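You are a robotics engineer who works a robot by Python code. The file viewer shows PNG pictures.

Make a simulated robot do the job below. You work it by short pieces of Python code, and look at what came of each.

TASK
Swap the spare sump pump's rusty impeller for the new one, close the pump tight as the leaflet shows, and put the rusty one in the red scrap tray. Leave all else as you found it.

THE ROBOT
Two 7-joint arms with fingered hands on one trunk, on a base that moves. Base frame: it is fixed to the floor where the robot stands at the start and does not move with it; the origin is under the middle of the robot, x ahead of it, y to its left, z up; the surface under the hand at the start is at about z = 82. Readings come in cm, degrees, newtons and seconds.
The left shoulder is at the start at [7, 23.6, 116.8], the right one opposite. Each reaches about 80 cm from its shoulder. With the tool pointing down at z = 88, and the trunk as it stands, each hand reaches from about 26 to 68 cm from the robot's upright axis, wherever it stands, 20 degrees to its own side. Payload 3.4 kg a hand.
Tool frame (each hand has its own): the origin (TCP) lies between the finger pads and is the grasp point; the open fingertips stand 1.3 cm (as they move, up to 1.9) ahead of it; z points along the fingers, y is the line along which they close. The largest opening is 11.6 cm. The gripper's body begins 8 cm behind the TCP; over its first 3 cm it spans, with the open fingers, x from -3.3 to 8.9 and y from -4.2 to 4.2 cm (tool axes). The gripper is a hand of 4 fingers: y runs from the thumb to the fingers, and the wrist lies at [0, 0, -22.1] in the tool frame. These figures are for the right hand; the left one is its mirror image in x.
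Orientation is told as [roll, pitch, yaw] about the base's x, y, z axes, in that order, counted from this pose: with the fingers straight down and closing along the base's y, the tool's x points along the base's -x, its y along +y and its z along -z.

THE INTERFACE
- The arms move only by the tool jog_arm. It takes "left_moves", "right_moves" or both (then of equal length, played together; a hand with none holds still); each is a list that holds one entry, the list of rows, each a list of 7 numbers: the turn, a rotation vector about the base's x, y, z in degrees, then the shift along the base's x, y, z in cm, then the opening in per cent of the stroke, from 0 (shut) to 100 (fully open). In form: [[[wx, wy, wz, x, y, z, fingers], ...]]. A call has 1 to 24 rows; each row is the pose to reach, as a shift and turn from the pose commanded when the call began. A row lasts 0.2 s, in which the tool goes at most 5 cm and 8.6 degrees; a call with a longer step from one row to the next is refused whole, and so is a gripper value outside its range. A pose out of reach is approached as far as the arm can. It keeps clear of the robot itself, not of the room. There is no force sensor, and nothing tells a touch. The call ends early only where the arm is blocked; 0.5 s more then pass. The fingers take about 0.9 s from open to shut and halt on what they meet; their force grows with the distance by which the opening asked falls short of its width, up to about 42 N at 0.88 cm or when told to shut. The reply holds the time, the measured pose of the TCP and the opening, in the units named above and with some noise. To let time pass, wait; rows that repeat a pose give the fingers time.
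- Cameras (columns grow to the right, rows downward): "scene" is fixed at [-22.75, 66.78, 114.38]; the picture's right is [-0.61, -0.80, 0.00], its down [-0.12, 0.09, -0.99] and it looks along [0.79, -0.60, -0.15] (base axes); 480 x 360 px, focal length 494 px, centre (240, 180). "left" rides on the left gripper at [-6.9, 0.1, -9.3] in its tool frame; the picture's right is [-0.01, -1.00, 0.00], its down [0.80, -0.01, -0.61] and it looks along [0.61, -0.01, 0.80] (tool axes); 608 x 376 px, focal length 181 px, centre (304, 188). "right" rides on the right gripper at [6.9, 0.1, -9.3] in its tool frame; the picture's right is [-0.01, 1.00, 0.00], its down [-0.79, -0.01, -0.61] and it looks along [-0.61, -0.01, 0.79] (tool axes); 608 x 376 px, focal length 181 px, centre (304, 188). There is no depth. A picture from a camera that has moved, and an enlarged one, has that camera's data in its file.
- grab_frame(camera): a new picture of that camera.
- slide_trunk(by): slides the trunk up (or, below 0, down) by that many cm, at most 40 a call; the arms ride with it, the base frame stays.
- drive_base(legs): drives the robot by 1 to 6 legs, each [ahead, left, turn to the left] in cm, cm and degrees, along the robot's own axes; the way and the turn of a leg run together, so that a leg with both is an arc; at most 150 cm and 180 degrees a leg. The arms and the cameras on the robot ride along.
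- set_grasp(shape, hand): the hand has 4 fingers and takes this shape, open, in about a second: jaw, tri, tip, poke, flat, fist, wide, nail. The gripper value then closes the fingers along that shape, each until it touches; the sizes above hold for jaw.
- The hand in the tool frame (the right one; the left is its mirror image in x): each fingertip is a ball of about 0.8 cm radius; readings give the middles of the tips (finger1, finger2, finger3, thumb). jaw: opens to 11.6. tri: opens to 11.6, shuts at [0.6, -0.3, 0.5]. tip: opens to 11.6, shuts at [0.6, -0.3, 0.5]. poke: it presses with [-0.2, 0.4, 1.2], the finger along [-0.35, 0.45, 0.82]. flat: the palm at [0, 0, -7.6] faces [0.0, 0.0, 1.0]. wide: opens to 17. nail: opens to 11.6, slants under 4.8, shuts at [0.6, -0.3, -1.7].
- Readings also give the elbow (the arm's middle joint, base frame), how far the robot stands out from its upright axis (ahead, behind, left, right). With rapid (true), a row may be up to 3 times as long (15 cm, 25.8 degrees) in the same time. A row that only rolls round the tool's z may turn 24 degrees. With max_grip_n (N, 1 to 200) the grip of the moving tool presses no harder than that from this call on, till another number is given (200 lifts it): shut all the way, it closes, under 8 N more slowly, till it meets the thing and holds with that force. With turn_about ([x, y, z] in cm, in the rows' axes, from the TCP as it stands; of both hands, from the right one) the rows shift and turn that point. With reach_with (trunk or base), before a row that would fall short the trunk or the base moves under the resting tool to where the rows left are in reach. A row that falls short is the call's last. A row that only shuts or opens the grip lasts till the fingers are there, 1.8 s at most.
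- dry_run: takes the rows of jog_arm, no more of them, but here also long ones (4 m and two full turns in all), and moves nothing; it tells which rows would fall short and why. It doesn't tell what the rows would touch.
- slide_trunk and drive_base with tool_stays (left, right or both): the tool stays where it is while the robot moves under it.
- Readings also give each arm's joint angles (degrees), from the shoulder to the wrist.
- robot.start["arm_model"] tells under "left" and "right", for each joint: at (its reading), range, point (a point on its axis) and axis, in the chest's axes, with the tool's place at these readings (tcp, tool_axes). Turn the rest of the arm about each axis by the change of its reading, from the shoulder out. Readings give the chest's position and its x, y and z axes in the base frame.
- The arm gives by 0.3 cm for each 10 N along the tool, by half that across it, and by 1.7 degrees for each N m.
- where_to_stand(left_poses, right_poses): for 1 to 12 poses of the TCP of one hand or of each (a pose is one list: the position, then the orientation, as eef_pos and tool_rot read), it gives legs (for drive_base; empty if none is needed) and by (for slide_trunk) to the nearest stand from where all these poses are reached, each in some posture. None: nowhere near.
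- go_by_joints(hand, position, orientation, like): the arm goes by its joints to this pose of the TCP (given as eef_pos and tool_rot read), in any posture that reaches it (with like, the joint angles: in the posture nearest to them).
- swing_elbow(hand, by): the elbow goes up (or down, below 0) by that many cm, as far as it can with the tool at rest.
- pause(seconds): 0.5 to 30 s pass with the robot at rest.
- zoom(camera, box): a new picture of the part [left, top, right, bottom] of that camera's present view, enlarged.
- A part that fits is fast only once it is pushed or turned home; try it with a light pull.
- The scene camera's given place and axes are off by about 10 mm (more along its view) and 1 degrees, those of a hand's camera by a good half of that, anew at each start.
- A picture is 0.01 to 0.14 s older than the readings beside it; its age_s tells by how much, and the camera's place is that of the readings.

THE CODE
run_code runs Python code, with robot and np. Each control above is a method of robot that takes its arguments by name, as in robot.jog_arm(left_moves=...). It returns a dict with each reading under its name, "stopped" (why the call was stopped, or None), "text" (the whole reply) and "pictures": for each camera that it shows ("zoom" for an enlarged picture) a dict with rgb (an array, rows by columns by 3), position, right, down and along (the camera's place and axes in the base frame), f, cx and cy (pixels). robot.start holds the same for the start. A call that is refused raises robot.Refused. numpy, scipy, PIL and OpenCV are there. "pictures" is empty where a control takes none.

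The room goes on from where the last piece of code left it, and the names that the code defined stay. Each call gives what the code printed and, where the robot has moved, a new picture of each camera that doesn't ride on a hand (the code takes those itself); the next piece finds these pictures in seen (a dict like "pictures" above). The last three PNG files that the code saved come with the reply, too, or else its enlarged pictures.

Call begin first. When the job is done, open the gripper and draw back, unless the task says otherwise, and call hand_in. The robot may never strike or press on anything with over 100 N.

Request:
begin()

```text
The code runs in /workdir/runs/start0.
t: 0.0
left_eef_pos: [34.58, 43.65, 114.78]
left_tool_rot: [0.0, 0.1, -0.1]
left_finger_gap: 11.61
left_shape: jaw
left_fingertips: [[-1.87, 6.6, 0.51], [1.84, 6.67, 0.49], [1.98, -6.59, 0.5], [-1.88, -6.74, 0.45]]
left_joint angles: [20.9, 110.5, 2.9, 105.8, -63.7, 107.2, -73.4]
left_elbow: [6.23, 49.1, 126.79]
right_eef_pos: [46.86, 1.79, 118.22]
right_tool_rot: [-0.1, 0.0, 0.0]
right_finger_gap: 11.6
right_shape: jaw
right_fingertips: [[1.88, 6.58, 0.47], [-1.86, 6.65, 0.52], [-1.84, -6.62, 0.46], [1.94, -6.66, 0.54]]
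right_joint angles: [125.2, 3.4, -96.9, 61.5, -56.7, 102.5, 149.7]
right_elbow: [29.69, -22.45, 132.41]
trunk travel left (down, up): [-67.5, 26.5]
robot x, y, heading: [-0.01, 0.01, 0.1]
stands out: [51.7, 26.3, 56.3, 29.3]
chest position: [0.22, 0.29, 116.8]
chest axes: [[1.0, 0.0, -0.0022], [0.0, 1.0, -0.0017], [0.0022, 0.0017, 1.0]]
at 0 s; pictures: scene
```

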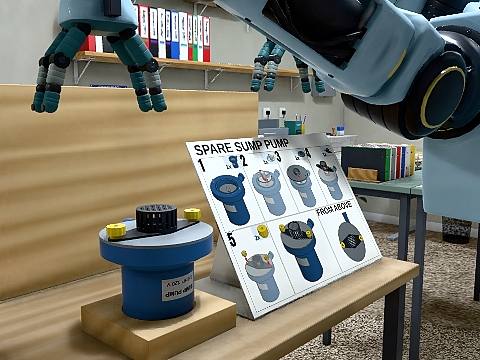

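```python
from PIL import Image
import json
def save(p,name,scale=1):
    im=Image.fromarray(np.asarray(p['rgb']).astype('uint8'))
    if scale!=1: im=im.resize((int(im.width*scale),int(im.height*scale)),Image.LANCZOS)
    im.save(name)
print(robot.start.keys())
print(robot.start['arm_model'])
z=robot.zoom(camera='scene',box=[180,125,390,325]); save(z['pictures']['zoom'],'z.png'); print(z['pictures']['zoom']['rgb'].shape)
for c in ['left','right']:
    r=robot.grab_frame(camera=c); p=r['pictures'][c]; save(p,c+'.png',2); print({k:v for k,v in p.items() if k!='rgb'})
```

```text
dict_keys(['stopped', 'text', 't', 'left_eef_pos', 'left_tool_rot', 'left_finger_gap', 'left_shape', 'left_fingertips', 'left_joint angles', 'left_elbow', 'right_eef_pos', 'right_tool_rot', 'right_finger_gap', 'right_shape', 'right_fingertips', 'right_joint angles', 'right_elbow', 'trunk travel left (down, up)', 'robot x, y, heading', 'stands out', 'chest position', 'chest axes', 'pictures', 'arm_model'])
{'left': {'at': [20.93, 110.49, 2.92, 105.84, -63.71, 107.24, -73.45], 'range': [[-66.0, 170.0], [-23.0, 147.0], [-147.0, 147.0], [2.0, 144.0], [-164.0, 164.0], [-115.0, 115.0], [-172.0, 172.0]], 'point': [[6.74, 16.72, 0.05], [6.74, 23.41, 0.06], [5.71, 31.09, 2.76], [5.93, 48.97, 10.2], [15.18, 48.88, 14.32], [34.05, 43.23, 20.48], [34.07, 43.25, 14.98]], 'axis': [[0.0, -1.0, -0.0017], [0.9332, -0.0006, 0.3593], [0.1258, -0.9362, -0.3282], [0.3838, 0.351, -0.8541], [-0.9144, 0.2734, -0.2985], [0.2854, 0.9584, 0.0035], [-0.0032, -0.0027, 1.0]], 'slides': [False, False, False, False, False, False, False], 'tcp': [34.12, 43.29, -1.66], 'tool_axes': [[-1.0, 0.0006, -0.0032], [0.0006, 1.0, 0.0027], [0.0032, 0.0027, -1.0]]}, 'right': {'at': [125.21, 3.4, -96.94, 61.46, -56.68, 102.52, 149.67], 'range':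 [[-66.0, 170.0], [-23.0, 147.0], [-147.0, 147.0], [2.0, 144.0], [-164.0, 164.0], [-115.0, 115.0], [-172.0, 172.0]], 'point': [[6.74, -17.11, 0.0], [6.74, -23.8, -0.02], [13.43, -24.3, 4.72], [29.36, -22.61, 15.59], [36.03, -15.94, 19.27], [46.2, 1.43, 23.82], [46.21, 1.44, 18.32]], 'axis': [[0.0, -1.0, -0.0017], [0.5783, 0.0014, -0.8158], [0.8144, -0.0602, 0.5772], [-0.5683, 0.1193, 0.8142], [0.4926, 0.8418, 0.2205], [-0.8629, 0.5054, -0.0016], [0.0033, 0.0025, -1.0]], 'slides': [False, False, False, False, False, False, False], 'tcp': [46.27, 1.48, 1.68], 'tool_axes': [[-1.0, 0.0005, -0.0033], [0.0005, 1.0, 0.0025], [0.0033, 0.0025, -1.0]]}}
(360, 480, 3)
{'position': array([ 41.48,  43.91, 124.08]), 'right': array([ 0.0094, -1.    , -0.0012]), 'down': array([-0.7946, -0.0081,  0.6071]), 'along': array([-0.6071, -0.0047, -0.7946]), 'f': 180.7, 'cx': 304.0, 'cy': 188.0, 'age_s': 0.024}
{'position': array([ 39.9 ,   2.  , 127.67]), 'right': array([ 0.0105,  1.    , -0.0011]), 'down': array([ 0.7953, -0.0077,  0.6062]), 'along': array([ 0.6061, -0.0072, -0.7953]), 'f': 180.7, 'cx': 304.0, 'cy': 188.0, 'age_s': 0.033}
at 0 s; pictures: z.png, left.png, right.png
```

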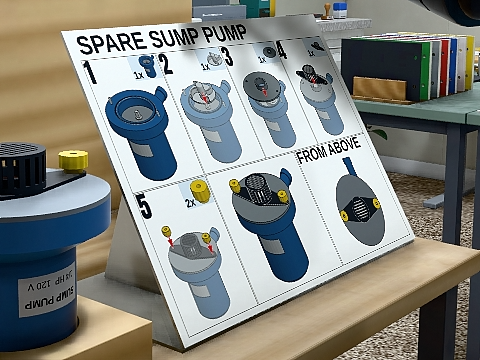

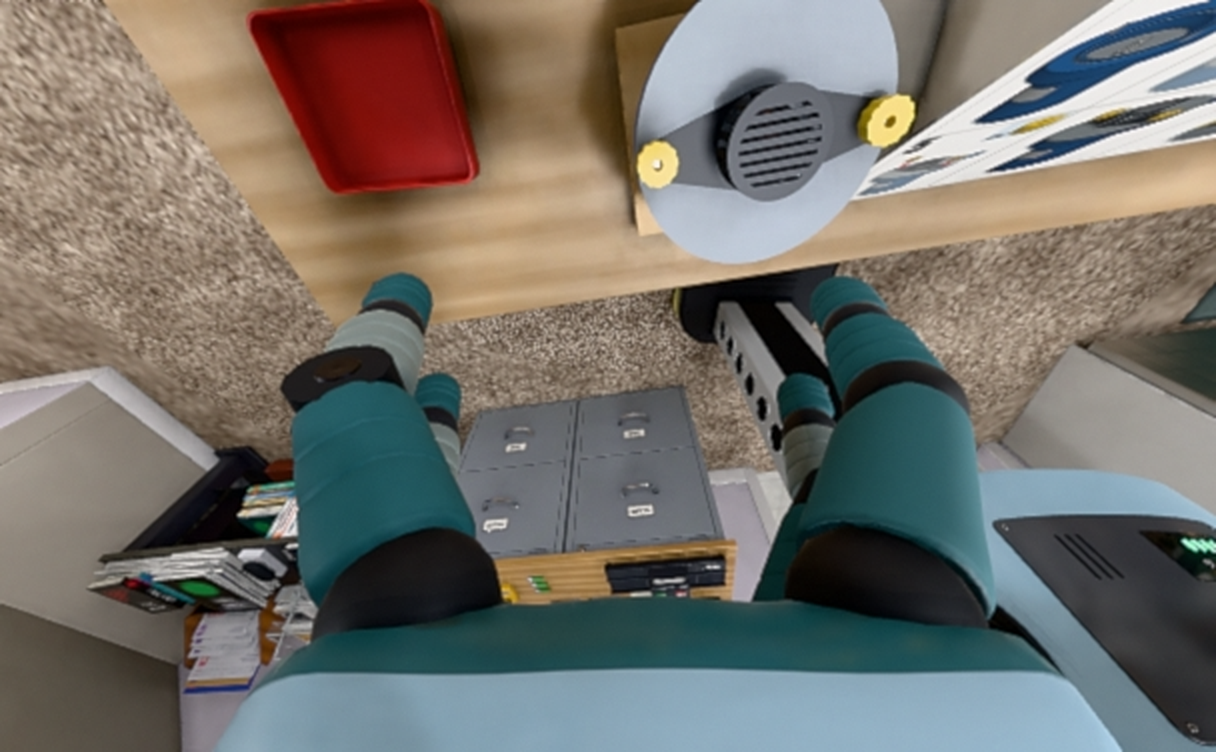

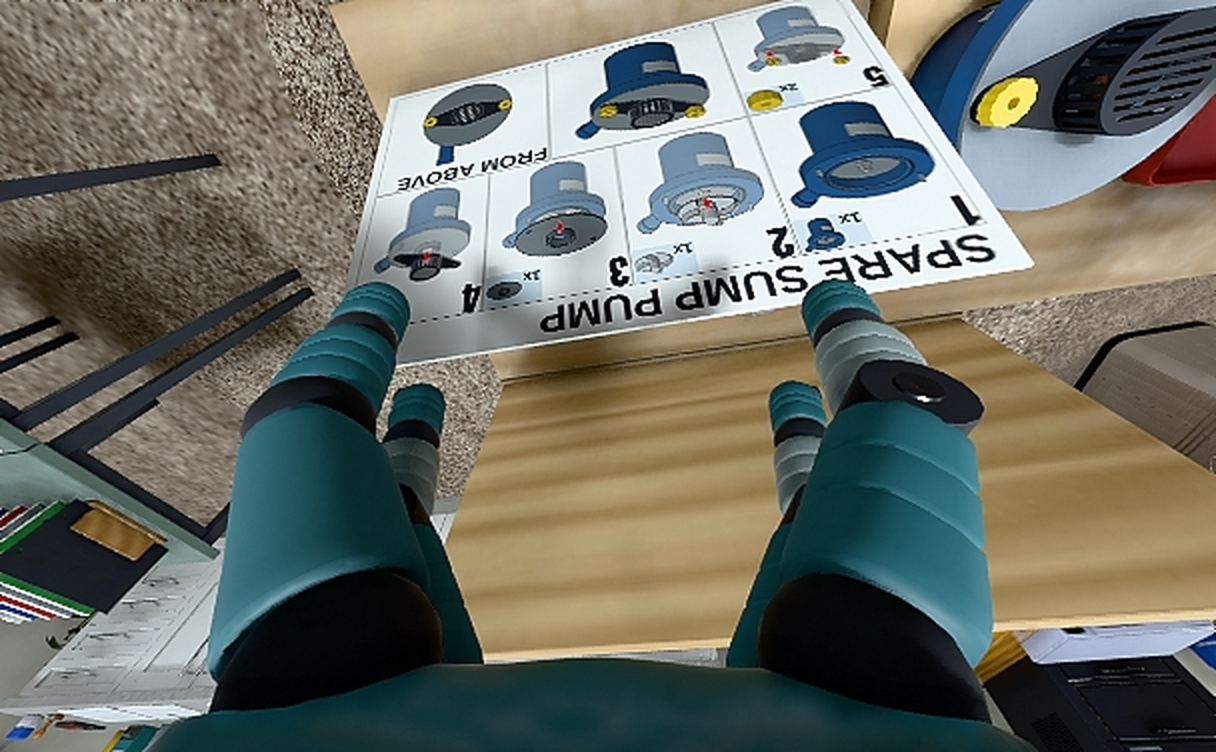

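```python
def zm(cam,box,name=None,scale=1,rot=False):
    z=robot.zoom(camera=cam,box=box); p=z['pictures']['zoom']
    if name:
        q=dict(p)
        if rot: q['rgb']=np.asarray(p['rgb'])[::-1,::-1]
        save(q,name,scale)
    return p
zm('right',[290,40,480,155],'a.png',2,True)
zm('right',[170,60,340,165],'b.png',2,True)
zm('right',[270,0,450,85],'c.png',2,True)
```

```text
at 0 s; pictures: a.png, b.png, c.png
```

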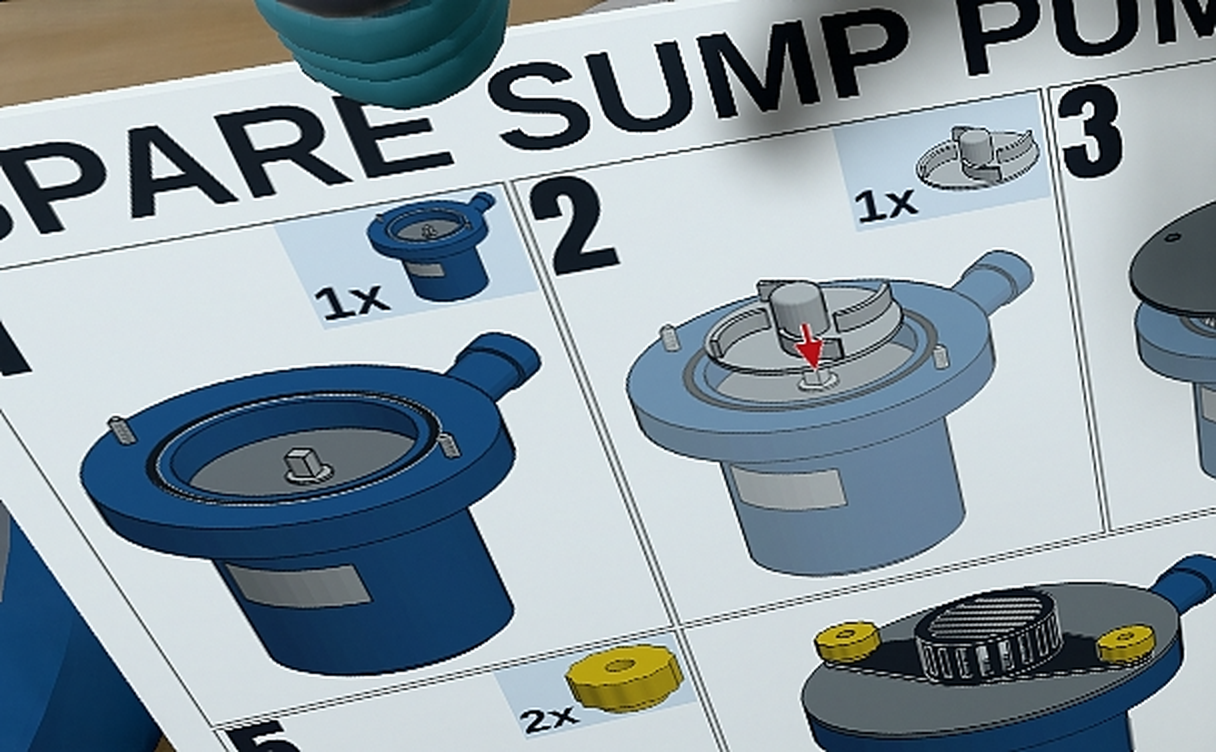

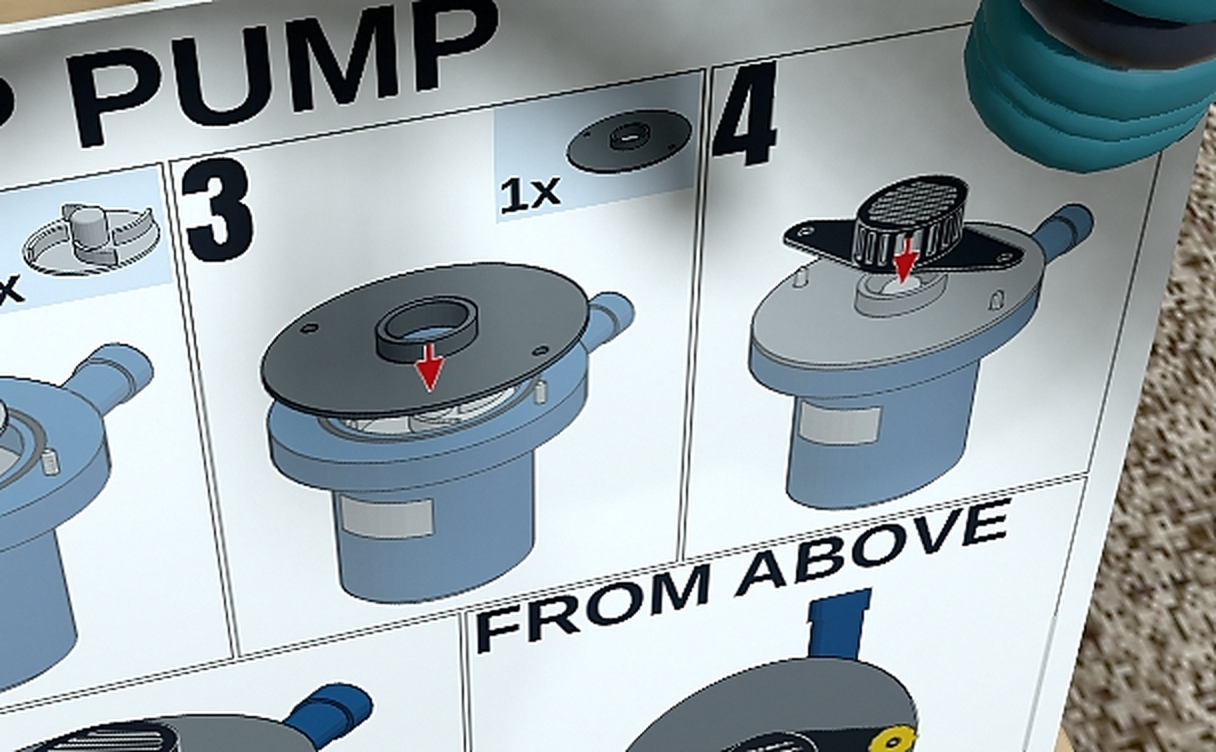

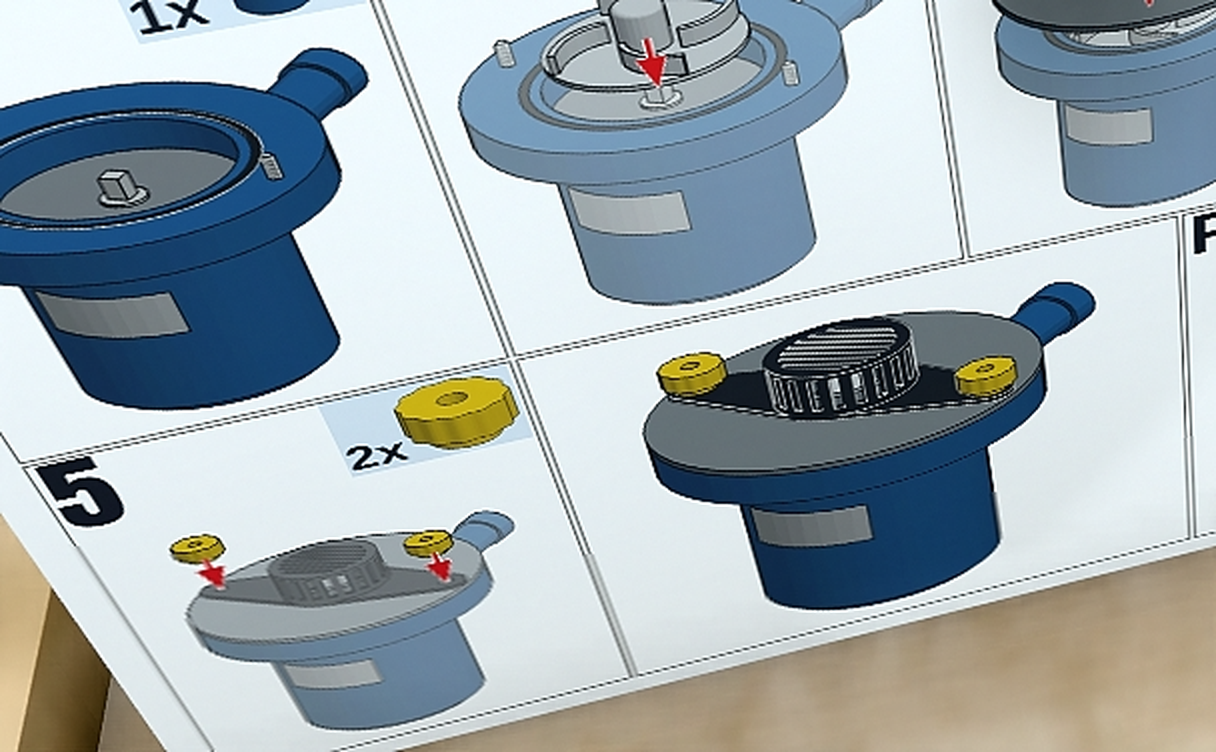

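```python
from scipy.spatial.transform import Rotation as Rot
def ray(p,u,v):
    d=np.array(p['along'])+np.array(p['right'])*(u-p['cx'])/p['f']+np.array(p['down'])*(v-p['cy'])/p['f']
    return np.array(p['position'],float),d/np.linalg.norm(d)
def onz(p,u,v,z):
    o,d=ray(p,u,v); return o+d*(z-o[2])/d[2]
def proj(p,X):
    X=np.array(X,float)-p['position']; a=X@p['along']
    return np.array([p['cx']+p['f']*(X@p['right'])/a,p['cy']+p['f']*(X@p['down'])/a]).T
def tri(*obs):
    A=np.zeros((3,3));b=np.zeros(3);rs=[]
    for p,u,v in obs:
        o,d=ray(p,u,v);M=np.eye(3)-np.outer(d,d);A+=M;b+=M@o;rs.append((o,M))
    X=np.linalg.solve(A,b); return X,[round(float(np.linalg.norm(M@(X-o))),2) for o,M in rs]
np.set_printoptions(precision=2,suppress=True)
L0=robot.grab_frame(camera='left')['pictures']['left'];R0=robot.grab_frame(camera='right')['pictures']['right'];S0=robot.grab_frame(camera='scene')['pictures']['scene']
print('nut right',tri((L0,445,60),(R0,505,50),(S0,192,211)))
print('nut left',tri((L0,328.5,82),(S0,116,227)))
print('strainer',tri((L0,390,70),(S0,156,207)))
for n,uv in dict(t1=(125,8),t2=(165,96),t3=(238,90),t4=(215,0)).items(): print(n,onz(L0,*uv,85))
for n,uv in dict(corner=(167,162),edge=(500,116),left=(65,0)).items(): print(n,onz(L0,*uv,82))
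for n,uv in dict(backc=(251,189),back2=(480,157),front=(165,3)).items(): print(n,onz(R0,*uv,82))
zm('scene',[70,180,250,340],'a.png',2)
zm('left',[290,0,480,140],'b.png',2)
```

```text
nut right (array([40.44, 27.77, 98.32]), [0.34, 0.31, 0.19])
nut left (array([38.36, 40.94, 98.11]), [0.1, 0.1])
strainer (array([39.79, 34.25, 99.74]), [0.05, 0.05])
t1 [46.37 71.69 85.  ]
t2 [34.05 71.15 85.  ]
t3 [35.23 56.61 85.  ]
t4 [47.37 57.51 85.  ]
corner [17.6  79.95 82.  ]
edge [30.11 -0.13 82.  ]
left [47.6  83.09 82.  ]
backc [ 74.94 -15.34  82.  ]
back2 [64.24 51.11 82.  ]
front [ 32.92 -22.8   82.  ]
at 0 s; pictures: a.png, b.png
```

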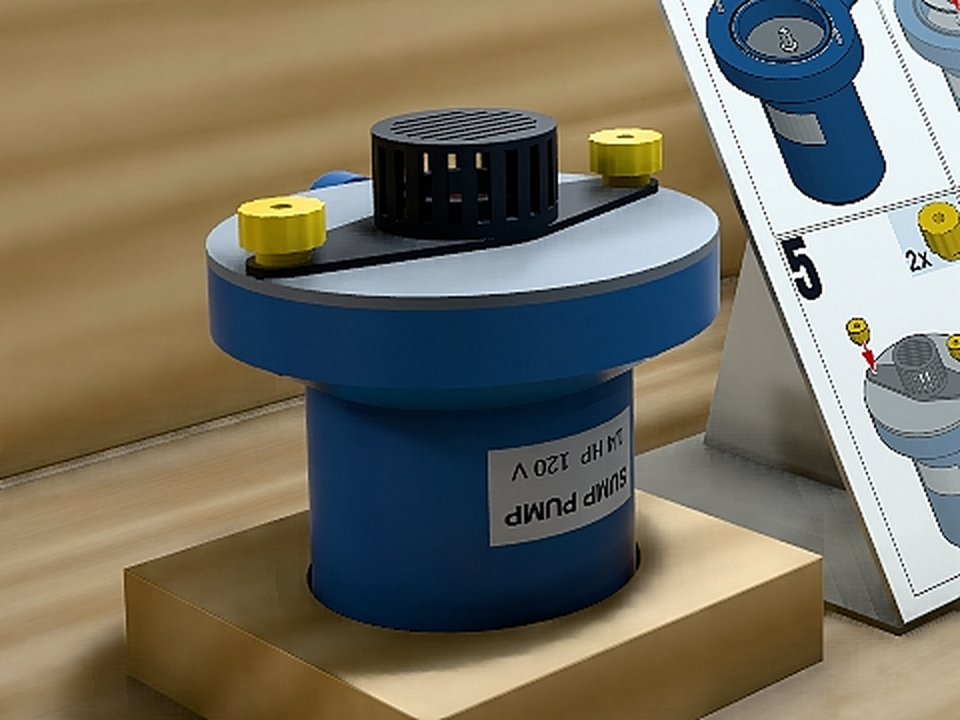

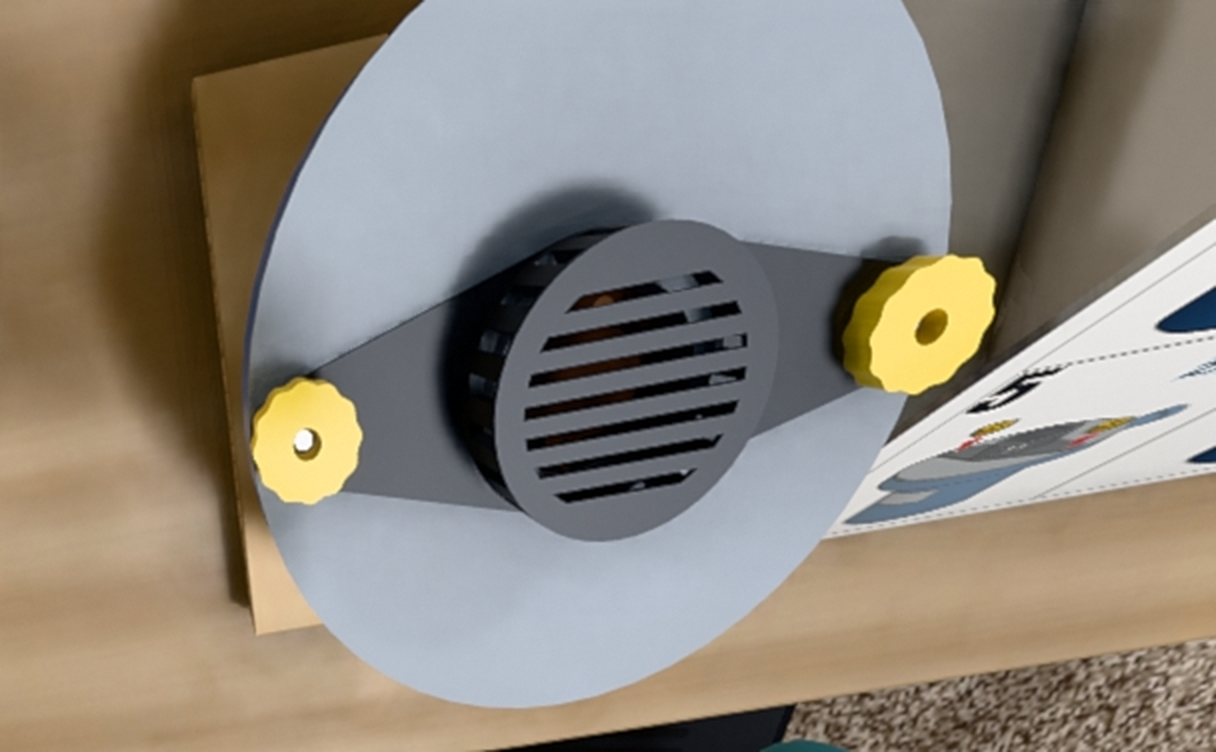

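```python
import time
RB=np.diag([-1.,1,-1])
def Rm(rpy): return Rot.from_euler('xyz',rpy,degrees=True).as_matrix()@RB
def rpyof(R): return Rot.from_matrix(R@RB).as_euler('xyz',degrees=True)
ST={'last':robot.start}
CMD={h:dict(p=np.array(robot.start[h+'_eef_pos'],float),R=Rm(robot.start[h+'_tool_rot']),g=100.) for h in ('left','right')}
def meas(h,r=None):
    r=r or ST['last']; return np.array(r[h+'_eef_pos'],float),Rm(r[h+'_tool_rot'])
def sync(h):
    CMD[h]['p'],CMD[h]['R']=meas(h)
def show(h,r=None):
    r=r or ST['last']
    print(h,'t',r['t'],'pos',r[h+'_eef_pos'],'rot',r[h+'_tool_rot'],'gap',r[h+'_finger_gap'],'q',r[h+'_joint angles'],'stop',r['stopped'])
def path(h,poses,quiet=False,**kw):
    # poses: list of (p,R,g) absolute, one per row
    c=CMD[h]; r=None
    for i in range(0,len(poses),24):
        ch=poses[i:i+24]
        rows=[[*map(float,Rot.from_matrix(R@c['R'].T).as_rotvec(degrees=True)),*map(float,np.array(p)-c['p']),float(g)] for p,R,g in ch]
        r=robot.jog_arm(**{h+'_moves':[rows]},**kw); ST['last']=r
        c['p'],c['R'],c['g']=np.array(ch[-1][0],float),ch[-1][1],ch[-1][2]
        if r['stopped']:
            print('STOPPED',r['stopped']); print(r['text']); sync(h); break
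    if not quiet: show(h)
    return r
def seg(p0,R0,g0,p1,R1,g1,step=3.,ang=7.,n=None):
    rv=Rot.from_matrix(R1@R0.T).as_rotvec()
    n=n or max(1,int(np.ceil(np.linalg.norm(p1-p0)/step)),int(np.ceil(np.degrees(np.linalg.norm(rv))/ang)))
    return [(p0+(p1-p0)*k/n,Rot.from_rotvec(rv*k/n).as_matrix()@R0,g0+(g1-g0)*k/n) for k in range(1,n+1)]
def mv(h,p=None,rpy=None,g=None,d=None,R=None,step=3.,ang=7.,n=None,hold=0,**kw):
    c=CMD[h]
    p1=np.array(p,float) if p is not None else c['p'].copy()
    if d is not None: p1=p1+np.array(d,float)
    R1=R if R is not None else (Rm(rpy) if rpy is not None else c['R'])
    g1=c['g'] if g is None else g
    ps=seg(c['p'],c['R'],c['g'],p1,R1,g1,step,ang,n)
    return path(h,ps+[ps[-1]]*hold,**kw)
def grab(c,name=None,scale=2):
    r=robot.grab_frame(camera=c); p=r['pictures'][c]
    if 'left_eef_pos' in r: ST['last']=r
    if name: save(p,name,scale)
    return p
def dry(h,poses):
    c=CMD[h]
    rows=[[*map(float,Rot.from_matrix(R@c['R'].T).as_rotvec(degrees=True)),*map(float,np.array(p)-c['p']),float(c['g'])] for p,R in poses]
    return robot.dry_run(**{h+'_moves':[rows]})
print(dry('left',[([44,48,120],Rm([0,-35,0]))])['text'])
```

```text
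every row is in reach
left fingertips at the last pose, as now bent (base frame): [[45.7, 54.5, 120.8], [42.6, 54.5, 118.7], [42.6, 41.3, 118.7], [45.8, 41.3, 120.8]]
at 0 s; pictures: scene
```

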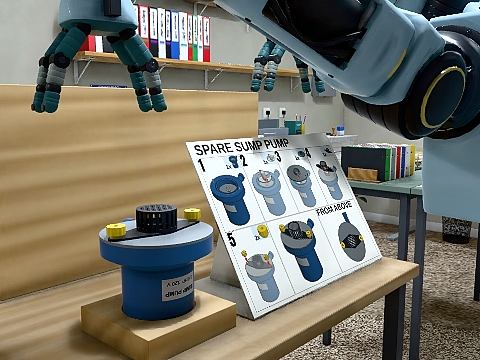

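```python
mv('left',[46,48,122],[0,-38,0])
L1=grab('left','left.png')
```

```text
left t 2.6 pos [46.06, 47.74, 122.09] rot [-0.2, -37.9, 0.4] gap 11.61 q [30.9, 103.5, 1.6, 100.0, -77.8, 82.2, -79.6] stop None
at 3 s; pictures: scene, left.png
```

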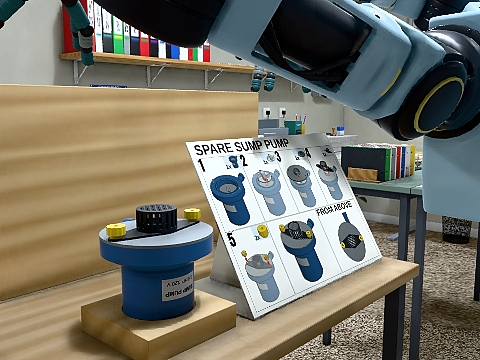

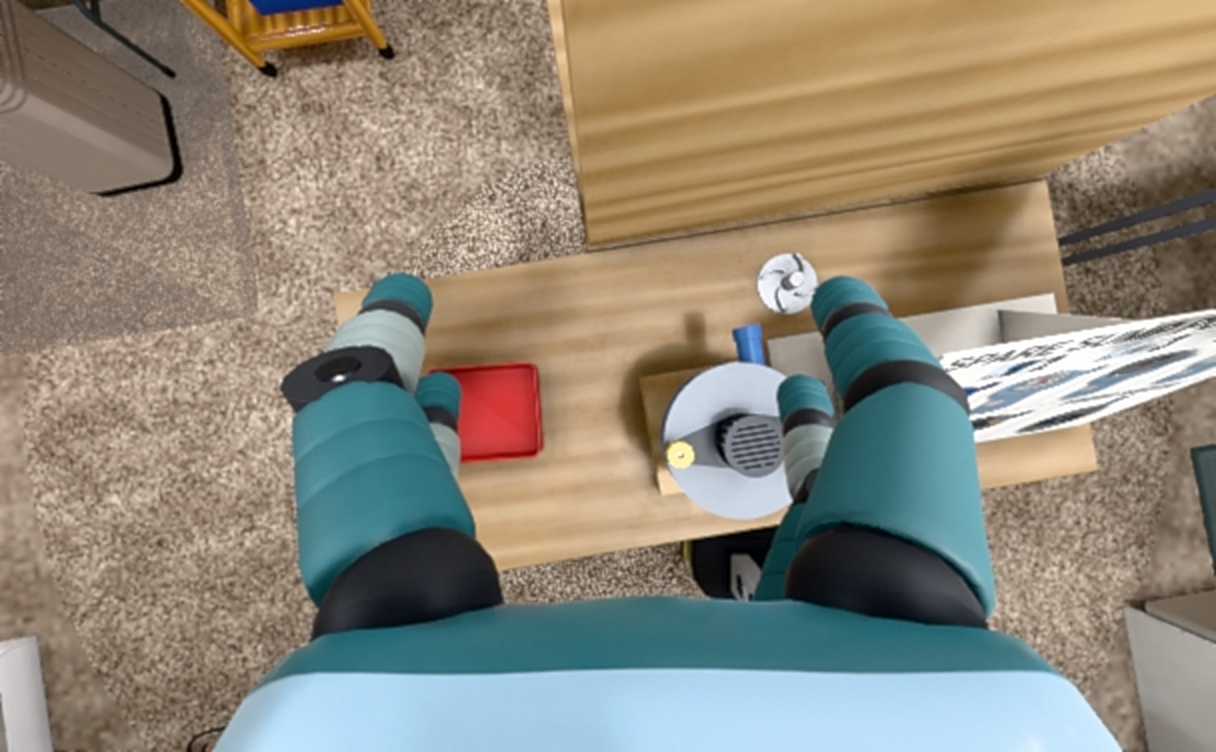

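```python
print(L1['position'],L1['along'])
for n,uv in dict(imp=(393,141.5),bl=(167,147),br=(523,90),fr=(548,235),boardL=(294,124),stand1=(384,170),stand2=(527,147),frontmid=(250,284)).items(): print(n,onz(L1,*uv,82))
for n,uv in dict(tray=(269,182),tray2=(271,227)).items(): print(n,onz(L1,*uv,85))
for n,uv in dict(b1=(320,189),b2=(330,247)).items(): print(n,onz(L1,*uv,86))
print('nutL',tri((L0,328.5,82),(S0,116,227),(L1,340.5,227.5)))
zm('left',[360,115,440,170],'a.png',2)
zm('left',[300,150,440,270],'b.png',2)
```

```text
[ 45.73  48.13 133.8 ] [ 0.01 -0.01 -1.  ]
imp [59.96 22.21 82.  ]
bl [57.52 87.   82.  ]
br [ 75.49 -15.66  82.  ]
fr [ 33.47 -22.92  82.  ]
boardL [64.63 50.82 82.  ]
stand1 [51.7  24.76 82.  ]
stand2 [ 58.88 -16.82  82.  ]
frontmid [18.76 62.79 82.  ]
tray [47.73 57.22 85.  ]
tray2 [35.63 56.52 85.  ]
b1 [46.   43.53 86.  ]
b2 [30.72 40.73 86.  ]
nutL (array([38.39, 40.81, 98.13]), [0.07, 0.21, 0.24])
at 3 s; pictures: a.png, b.png
```

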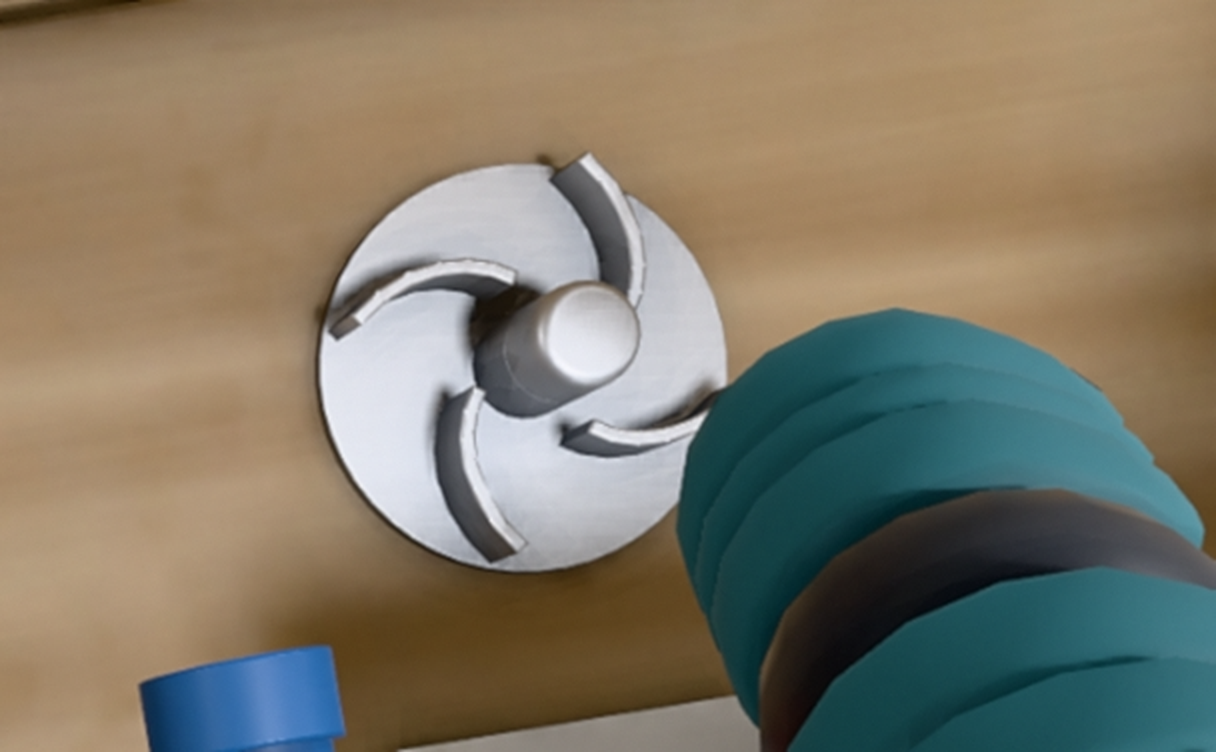

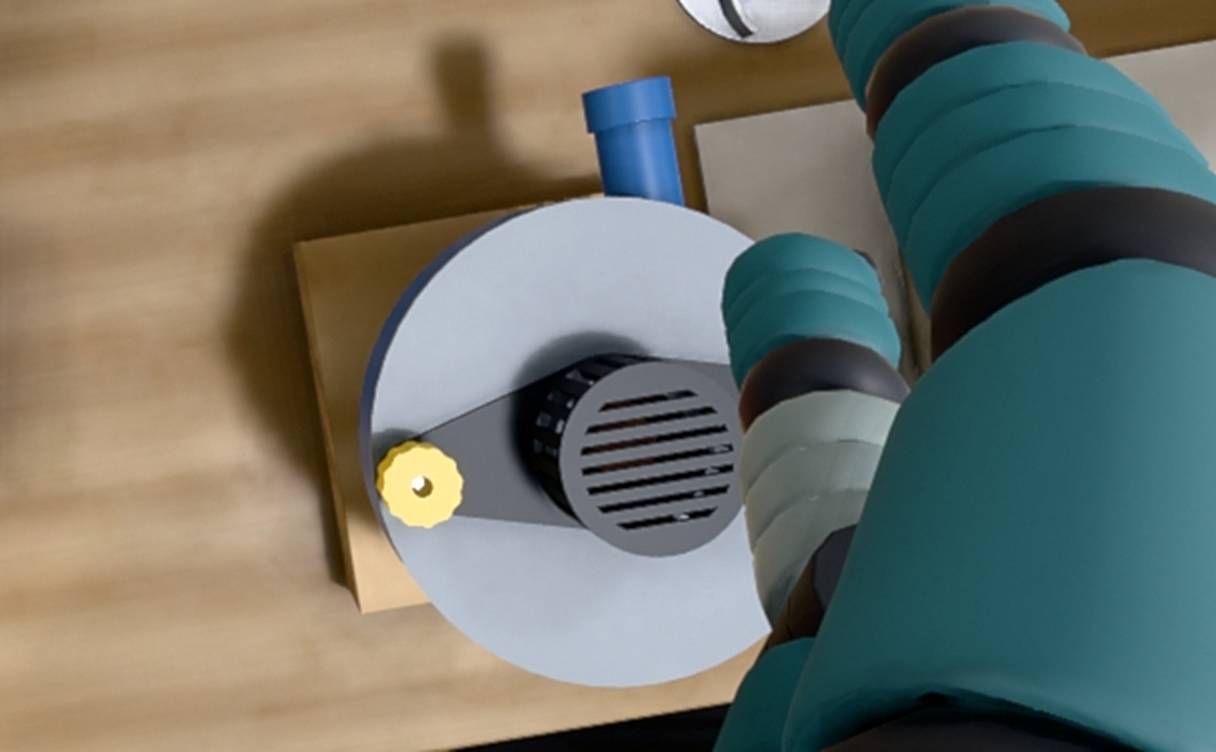

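```python
def shape(h,s):
    r=robot.set_grasp(shape=s,hand=h); ST['last']=r; CMD[h]['g']=100.; return r
def grip(h,g,quiet=True,**kw):
    c=CMD[h]; return path(h,[(c['p'],c['R'],g)],quiet=quiet,**kw)
ims=[]
for s in ['tri','tip','nail','jaw']:
    r=shape('left',s)
    for g in [100,60,40,25,15,0]:
        r=grip('left',g); print(s,g,r['left_finger_gap'],r['left_fingertips'])
        if g==25: ims.append(np.asarray(grab('left')['rgb']))
Image.fromarray(np.vstack([np.hstack(ims[:2]),np.hstack(ims[2:])])).save('a.png')
print(r['text'])
```

```text
tri 100 11.61 [[-1.87, 6.6, 0.51], [1.84, 6.67, 0.49], [1.98, -6.59, 0.5], [-1.88, -6.74, 0.45]]
tri 60 6.86 [[-1.82, 4.16, 0.44], [1.88, 4.26, 0.5], [1.96, -4.21, 0.49], [-1.95, -4.3, 0.5]]
tri 40 4.65 [[-1.91, 3.11, 0.41], [1.9, 3.14, 0.34], [1.9, -3.12, 0.43], [-1.91, -3.09, 0.45]]
tri 25 2.87 [[-1.9, 2.21, 0.38], [1.89, 2.19, 0.43], [1.95, -2.22, 0.46], [-1.89, -2.19, 0.48]]
tri 15 1.59 [[-1.94, 1.36, 0.39], [1.88, 1.4, 0.43], [1.96, -1.38, 0.4], [-1.84, -1.57, 0.38]]
tri 0 0.02 [[-1.93, 0.56, 0.38], [1.93, 0.42, 0.41], [1.91, -0.49, 0.38], [-1.98, -0.22, 0.16]]
tip 100 11.44 [[-1.86, 6.62, 0.57], [1.87, 6.5, 0.56], [1.94, -6.53, 0.43], [-1.95, -6.61, 0.54]]
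tip 60 6.92 [[-1.84, 4.2, 0.47], [1.94, 4.17, 0.54], [1.92, -4.18, 0.49], [-1.91, -4.26, 0.5]]
tip 40 4.57 [[-1.9, 3.09, 0.44], [1.9, 3.08, 0.43], [1.85, -3.08, 0.51], [-1.84, -3.14, 0.49]]
tip 25 2.9 [[-1.91, 2.11, 0.37], [1.85, 2.13, 0.37], [1.9, -2.07, 0.47], [-1.85, -2.16, 0.37]]
tip 15 1.62 [[-1.88, 1.51, 0.49], [1.88, 1.54, 0.44], [1.83, -1.62, 0.42], [-1.88, -1.63, 0.49]]
tip 0 0.01 [[-1.84, 0.6, 0.36], [1.98, 0.48, 0.4], [1.95, -0.49, 0.45], [-1.98, -0.3, 0.48]]
nail 100 11.56 [[-1.92, 6.57, 0.47], [1.83, 6.59, 0.5], [1.98, -6.46, 0.48], [-1.84, -6.52, 0.51]]
nail 60 6.94 [[-1.92, 4.32, 0.18], [1.86, 4.19, 0.25], [1.86, -4.26, 0.21], [-1.84, -4.22, 0.3]]
nail 40 4.54 [[-1.92, 2.75, -1.41], [1.83, 2.84, -1.4], [1.95, -2.79, -1.41], [-1.95, -2.77, -1.41]]
nail 25 2.84 [[-1.87, 2.23, -1.68], [1.91, 2.15, -1.8], [1.89, -2.26, -1.79], [-1.89, -2.27, -1.75]]
nail 15 1.76 [[-1.91, 1.69, -1.68], [1.92, 1.71, -1.82], [1.84, -1.72, -1.87], [-1.93, -1.78, -1.75]]
nail 0 0.0 [[-1.92, 0.54, -1.88], [1.88, 0.56, -1.89], [1.95, -0.4, -1.82], [-1.95, -0.35, -2.01]]
jaw 100 11.6 [[-1.93, 6.61, 0.45], [1.83, 6.53, 0.46], [1.86, -6.48, 0.45], [-1.88, -6.64, 0.45]]
jaw 60 6.92 [[-1.86, 4.21, 0.56], [1.87, 4.29, 0.48], [1.87, -4.17, 0.5], [-1.85, -4.34, 0.49]]
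jaw 40 4.49 [[-1.92, 3.09, 0.47], [1.97, 3.15, 0.43], [1.9, -3.07, 0.48], [-1.92, -3.15, 0.5]]
jaw 25 2.89 [[-1.87, 2.11, 0.45], [1.87, 2.12, 0.34], [1.88, -2.24, 0.39], [-1.91, -2.19, 0.41]]
jaw 15 1.6 [[-1.86, 1.62, 0.48], [1.91, 1.6, 0.45], [1.94, -1.68, 0.53], [-2.0, -1.63, 0.57]]
jaw 0 0.0 [[-1.89, 0.68, 0.47], [1.92, 0.65, 0.34], [1.83, -0.4, 0.39], [-1.94, -0.3, 0.42]]
t: 34.7
left_eef_pos: [46.01, 47.76, 122.11]
left_tool_rot: [-0.2, -37.9, 0.4]
left_finger_gap: 0.0
left_shape: jaw
left_fingertips: [[-1.89, 0.68, 0.47], [1.92, 0.65, 0.34], [1.83, -0.4, 0.39], [-1.94, -0.3, 0.42]]
left_joint angles: [31.1, 103.5, 1.5, 100.0, -77.8, 82.3, -79.6]
left_elbow: [6.2, 50.04, 123.92]
right_eef_pos: [46.84, 1.8, 118.22]
right_tool_rot: [-0.1, 0.0, 0.0]
right_finger_gap: 11.6
right_shape: jaw
right_fingertips: [[1.88, 6.58, 0.47], [-1.86, 6.65, 0.52], [-1.84, -6.62, 0.46], [1.94, -6.66, 0.54]]
right_joint angles: [125.2, 3.4, -97.0, 61.6, -56.7, 102.5, 149.7]
right_elbow: [29.6, -22.62, 132.37]
left joints allow a turn about the tool's z of: [90.0, -270.0]
trunk travel left (down, up): [-67.5, 26.5]
robot x, y, heading: [-0.01, 0.01, 0.1]
stands out: [51.7, 26.3, 56.6, 29.3]
chest position: [0.25, 0.18, 116.8]
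chest axes: [[1.0, 0.0, -0.0022], [0.0, 1.0, -0.0018], [0.0022, 0.0018, 1.0]]
at 35 s; pictures: scene, a.png
```

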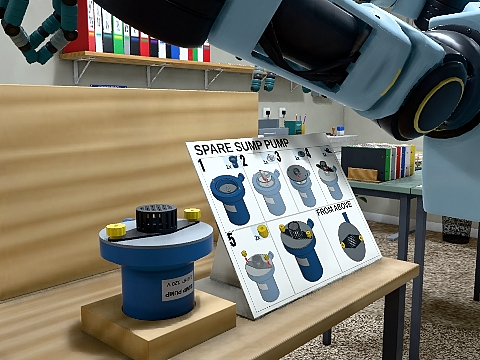

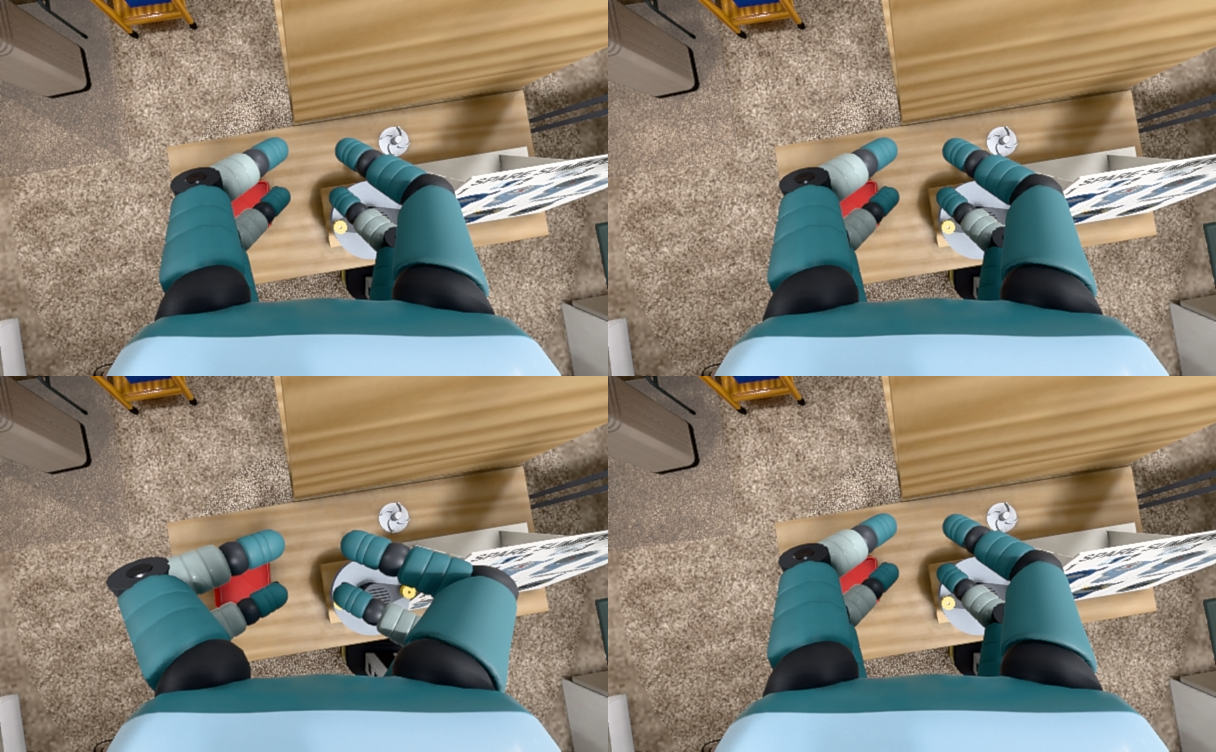

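```python
grip('left',15)
mv('left',[36,42,110],[0,0,-25])
zm('scene',[20,0,230,160],'a.png',2)
grab('left','left.png')
print(ST['last']['text'])
```

```text
left t 37.7 pos [35.82, 41.84, 110.14] rot [0.1, -0.3, -25.0] gap 1.74 q [19.9, 107.1, -1.1, 111.8, -67.6, 101.1, -94.2] stop None
t: 37.7
left_eef_pos: [35.82, 41.84, 110.14]
left_tool_rot: [0.1, -0.3, -25.0]
left_finger_gap: 1.74
left_shape: jaw
left_fingertips: [[-1.92, 1.69, 0.48], [1.91, 1.62, 0.33], [1.88, -1.76, 0.54], [-1.93, -1.76, 0.52]]
left_joint angles: [19.9, 107.1, -1.1, 111.8, -67.6, 101.1, -94.2]
left_elbow: [7.06, 49.71, 125.42]
right_eef_pos: [46.83, 1.8, 118.22]
right_tool_rot: [-0.1, 0.0, 0.0]
right_finger_gap: 11.6
right_shape: jaw
right_fingertips: [[1.88, 6.58, 0.47], [-1.86, 6.65, 0.52], [-1.84, -6.62, 0.46], [1.94, -6.66, 0.54]]
right_joint angles: [125.2, 3.4, -97.0, 61.5, -56.7, 102.5, 149.7]
right_elbow: [29.51, -22.36, 132.17]
left joints allow a turn about the tool's z of: [80.0, -280.0]
trunk travel left (down, up): [-67.5, 26.5]
robot x, y, heading: [-0.01, 0.01, 0.1]
stands out: [51.6, 26.3, 56.9, 29.3]
chest position: [0.25, 0.17, 116.76]
chest axes: [[1.0, 0.0, -0.0022], [0.0, 1.0, -0.0017], [0.0022, 0.0017, 1.0]]
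at 38 s; pictures: scene, a.png, left.png
```

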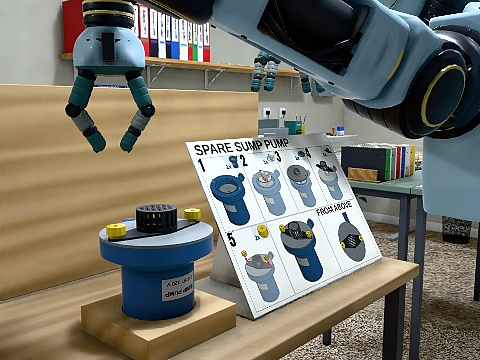

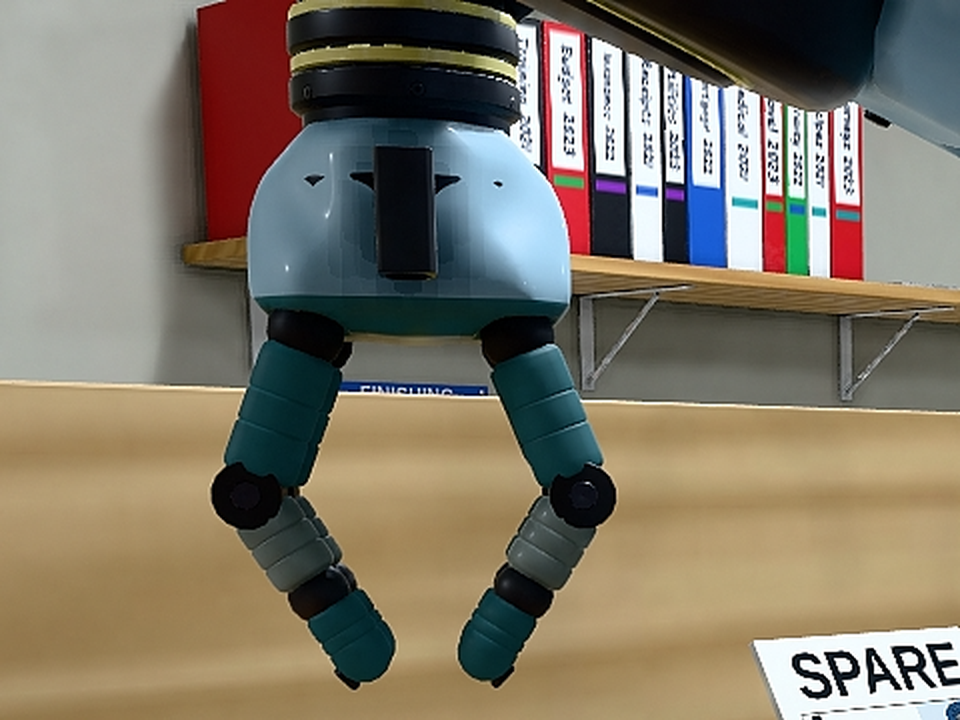

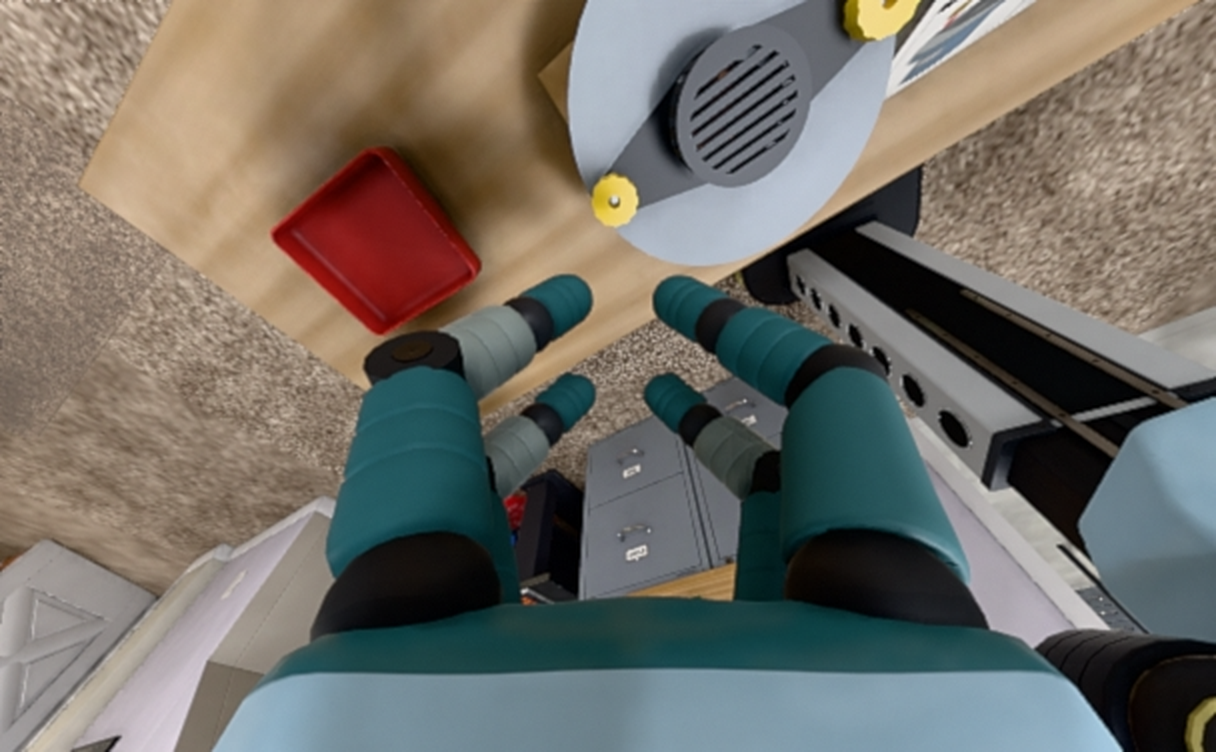

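```python
print('leaflet top left',tri((S0,186.5,142.5),(R0,515.5,133)))
print('leaflet bottom left',onz(S0,254,319,82.3))
print('leaflet top right',onz(R0,195,183,106))
def zoomat(cam,X,half_cm=2.0,name=None,scale=1,full=None):
    p=full or grab(cam)
    uv=proj(p,X); dist=(np.array(X)-p['position'])@p['along']
    W,H=(480,360) if cam=='scene' else (608,376)
    hh=max(half_cm*p['f']/dist,H/12); hw=hh*W/H
    u=min(max(uv[0],hw),W-hw); v=min(max(uv[1],hh),H-hh)
    z=robot.zoom(camera=cam,box=[float(u-hw),float(v-hh),float(u+hw),float(v+hh)])
    q=dict(z['pictures']['zoom'])
    if cam!='scene': q['hand']=meas(cam,z if cam+'_eef_pos' in z else None)
    if name: save(q,name,scale)
    return q
NL=np.array([38.39,40.85,98.13]);NR=np.array([40.44,27.77,98.2])
q=zoomat('left',NL,2,'a.png',2); print({k:v for k,v in q.items() if k!='rgb'})
p=grab('left'); print({k:v for k,v in p.items() if k!='rgb'})
P,R=meas('left'); print(R.T@(p['position']-P), R.T@p['right'],R.T@p['down'],R.T@p['along'])
```

```text
leaflet top left (array([ 47.2 ,  24.76, 108.23]), [0.23, 0.23])
leaflet bottom left [32.   22.46 82.3 ]
leaflet top right [ 55.33 -14.3  106.  ]
{'position': array([ 42.06,  39.11, 119.48]), 'right': array([-0.42, -0.91, -0.  ]), 'down': array([-0.73,  0.33,  0.6 ]), 'along': array([-0.55,  0.25, -0.8 ]), 'f': 1083.3, 'cx': 305.2, 'cy': 723.7, 'age_s': 0.036, 'hand': (array([ 35.82,  41.84, 110.14]), array([[-0.91,  0.42,  0.01],
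       [ 0.42,  0.91, -0.  ],
       [-0.01,  0.  , -1.  ]]))}
{'position': array([ 42.06,  39.11, 119.48]), 'right': array([-0.42, -0.91, -0.  ]), 'down': array([-0.73,  0.33,  0.6 ]), 'along': array([-0.55,  0.25, -0.8 ]), 'f': 180.7, 'cx': 304.0, 'cy': 188.0, 'age_s': 0.036}
[-6.86  0.18 -9.3 ] [-0.01 -1.   -0.  ] [ 0.79 -0.01 -0.61] [ 0.61 -0.    0.79]
at 38 s; pictures: a.png
```

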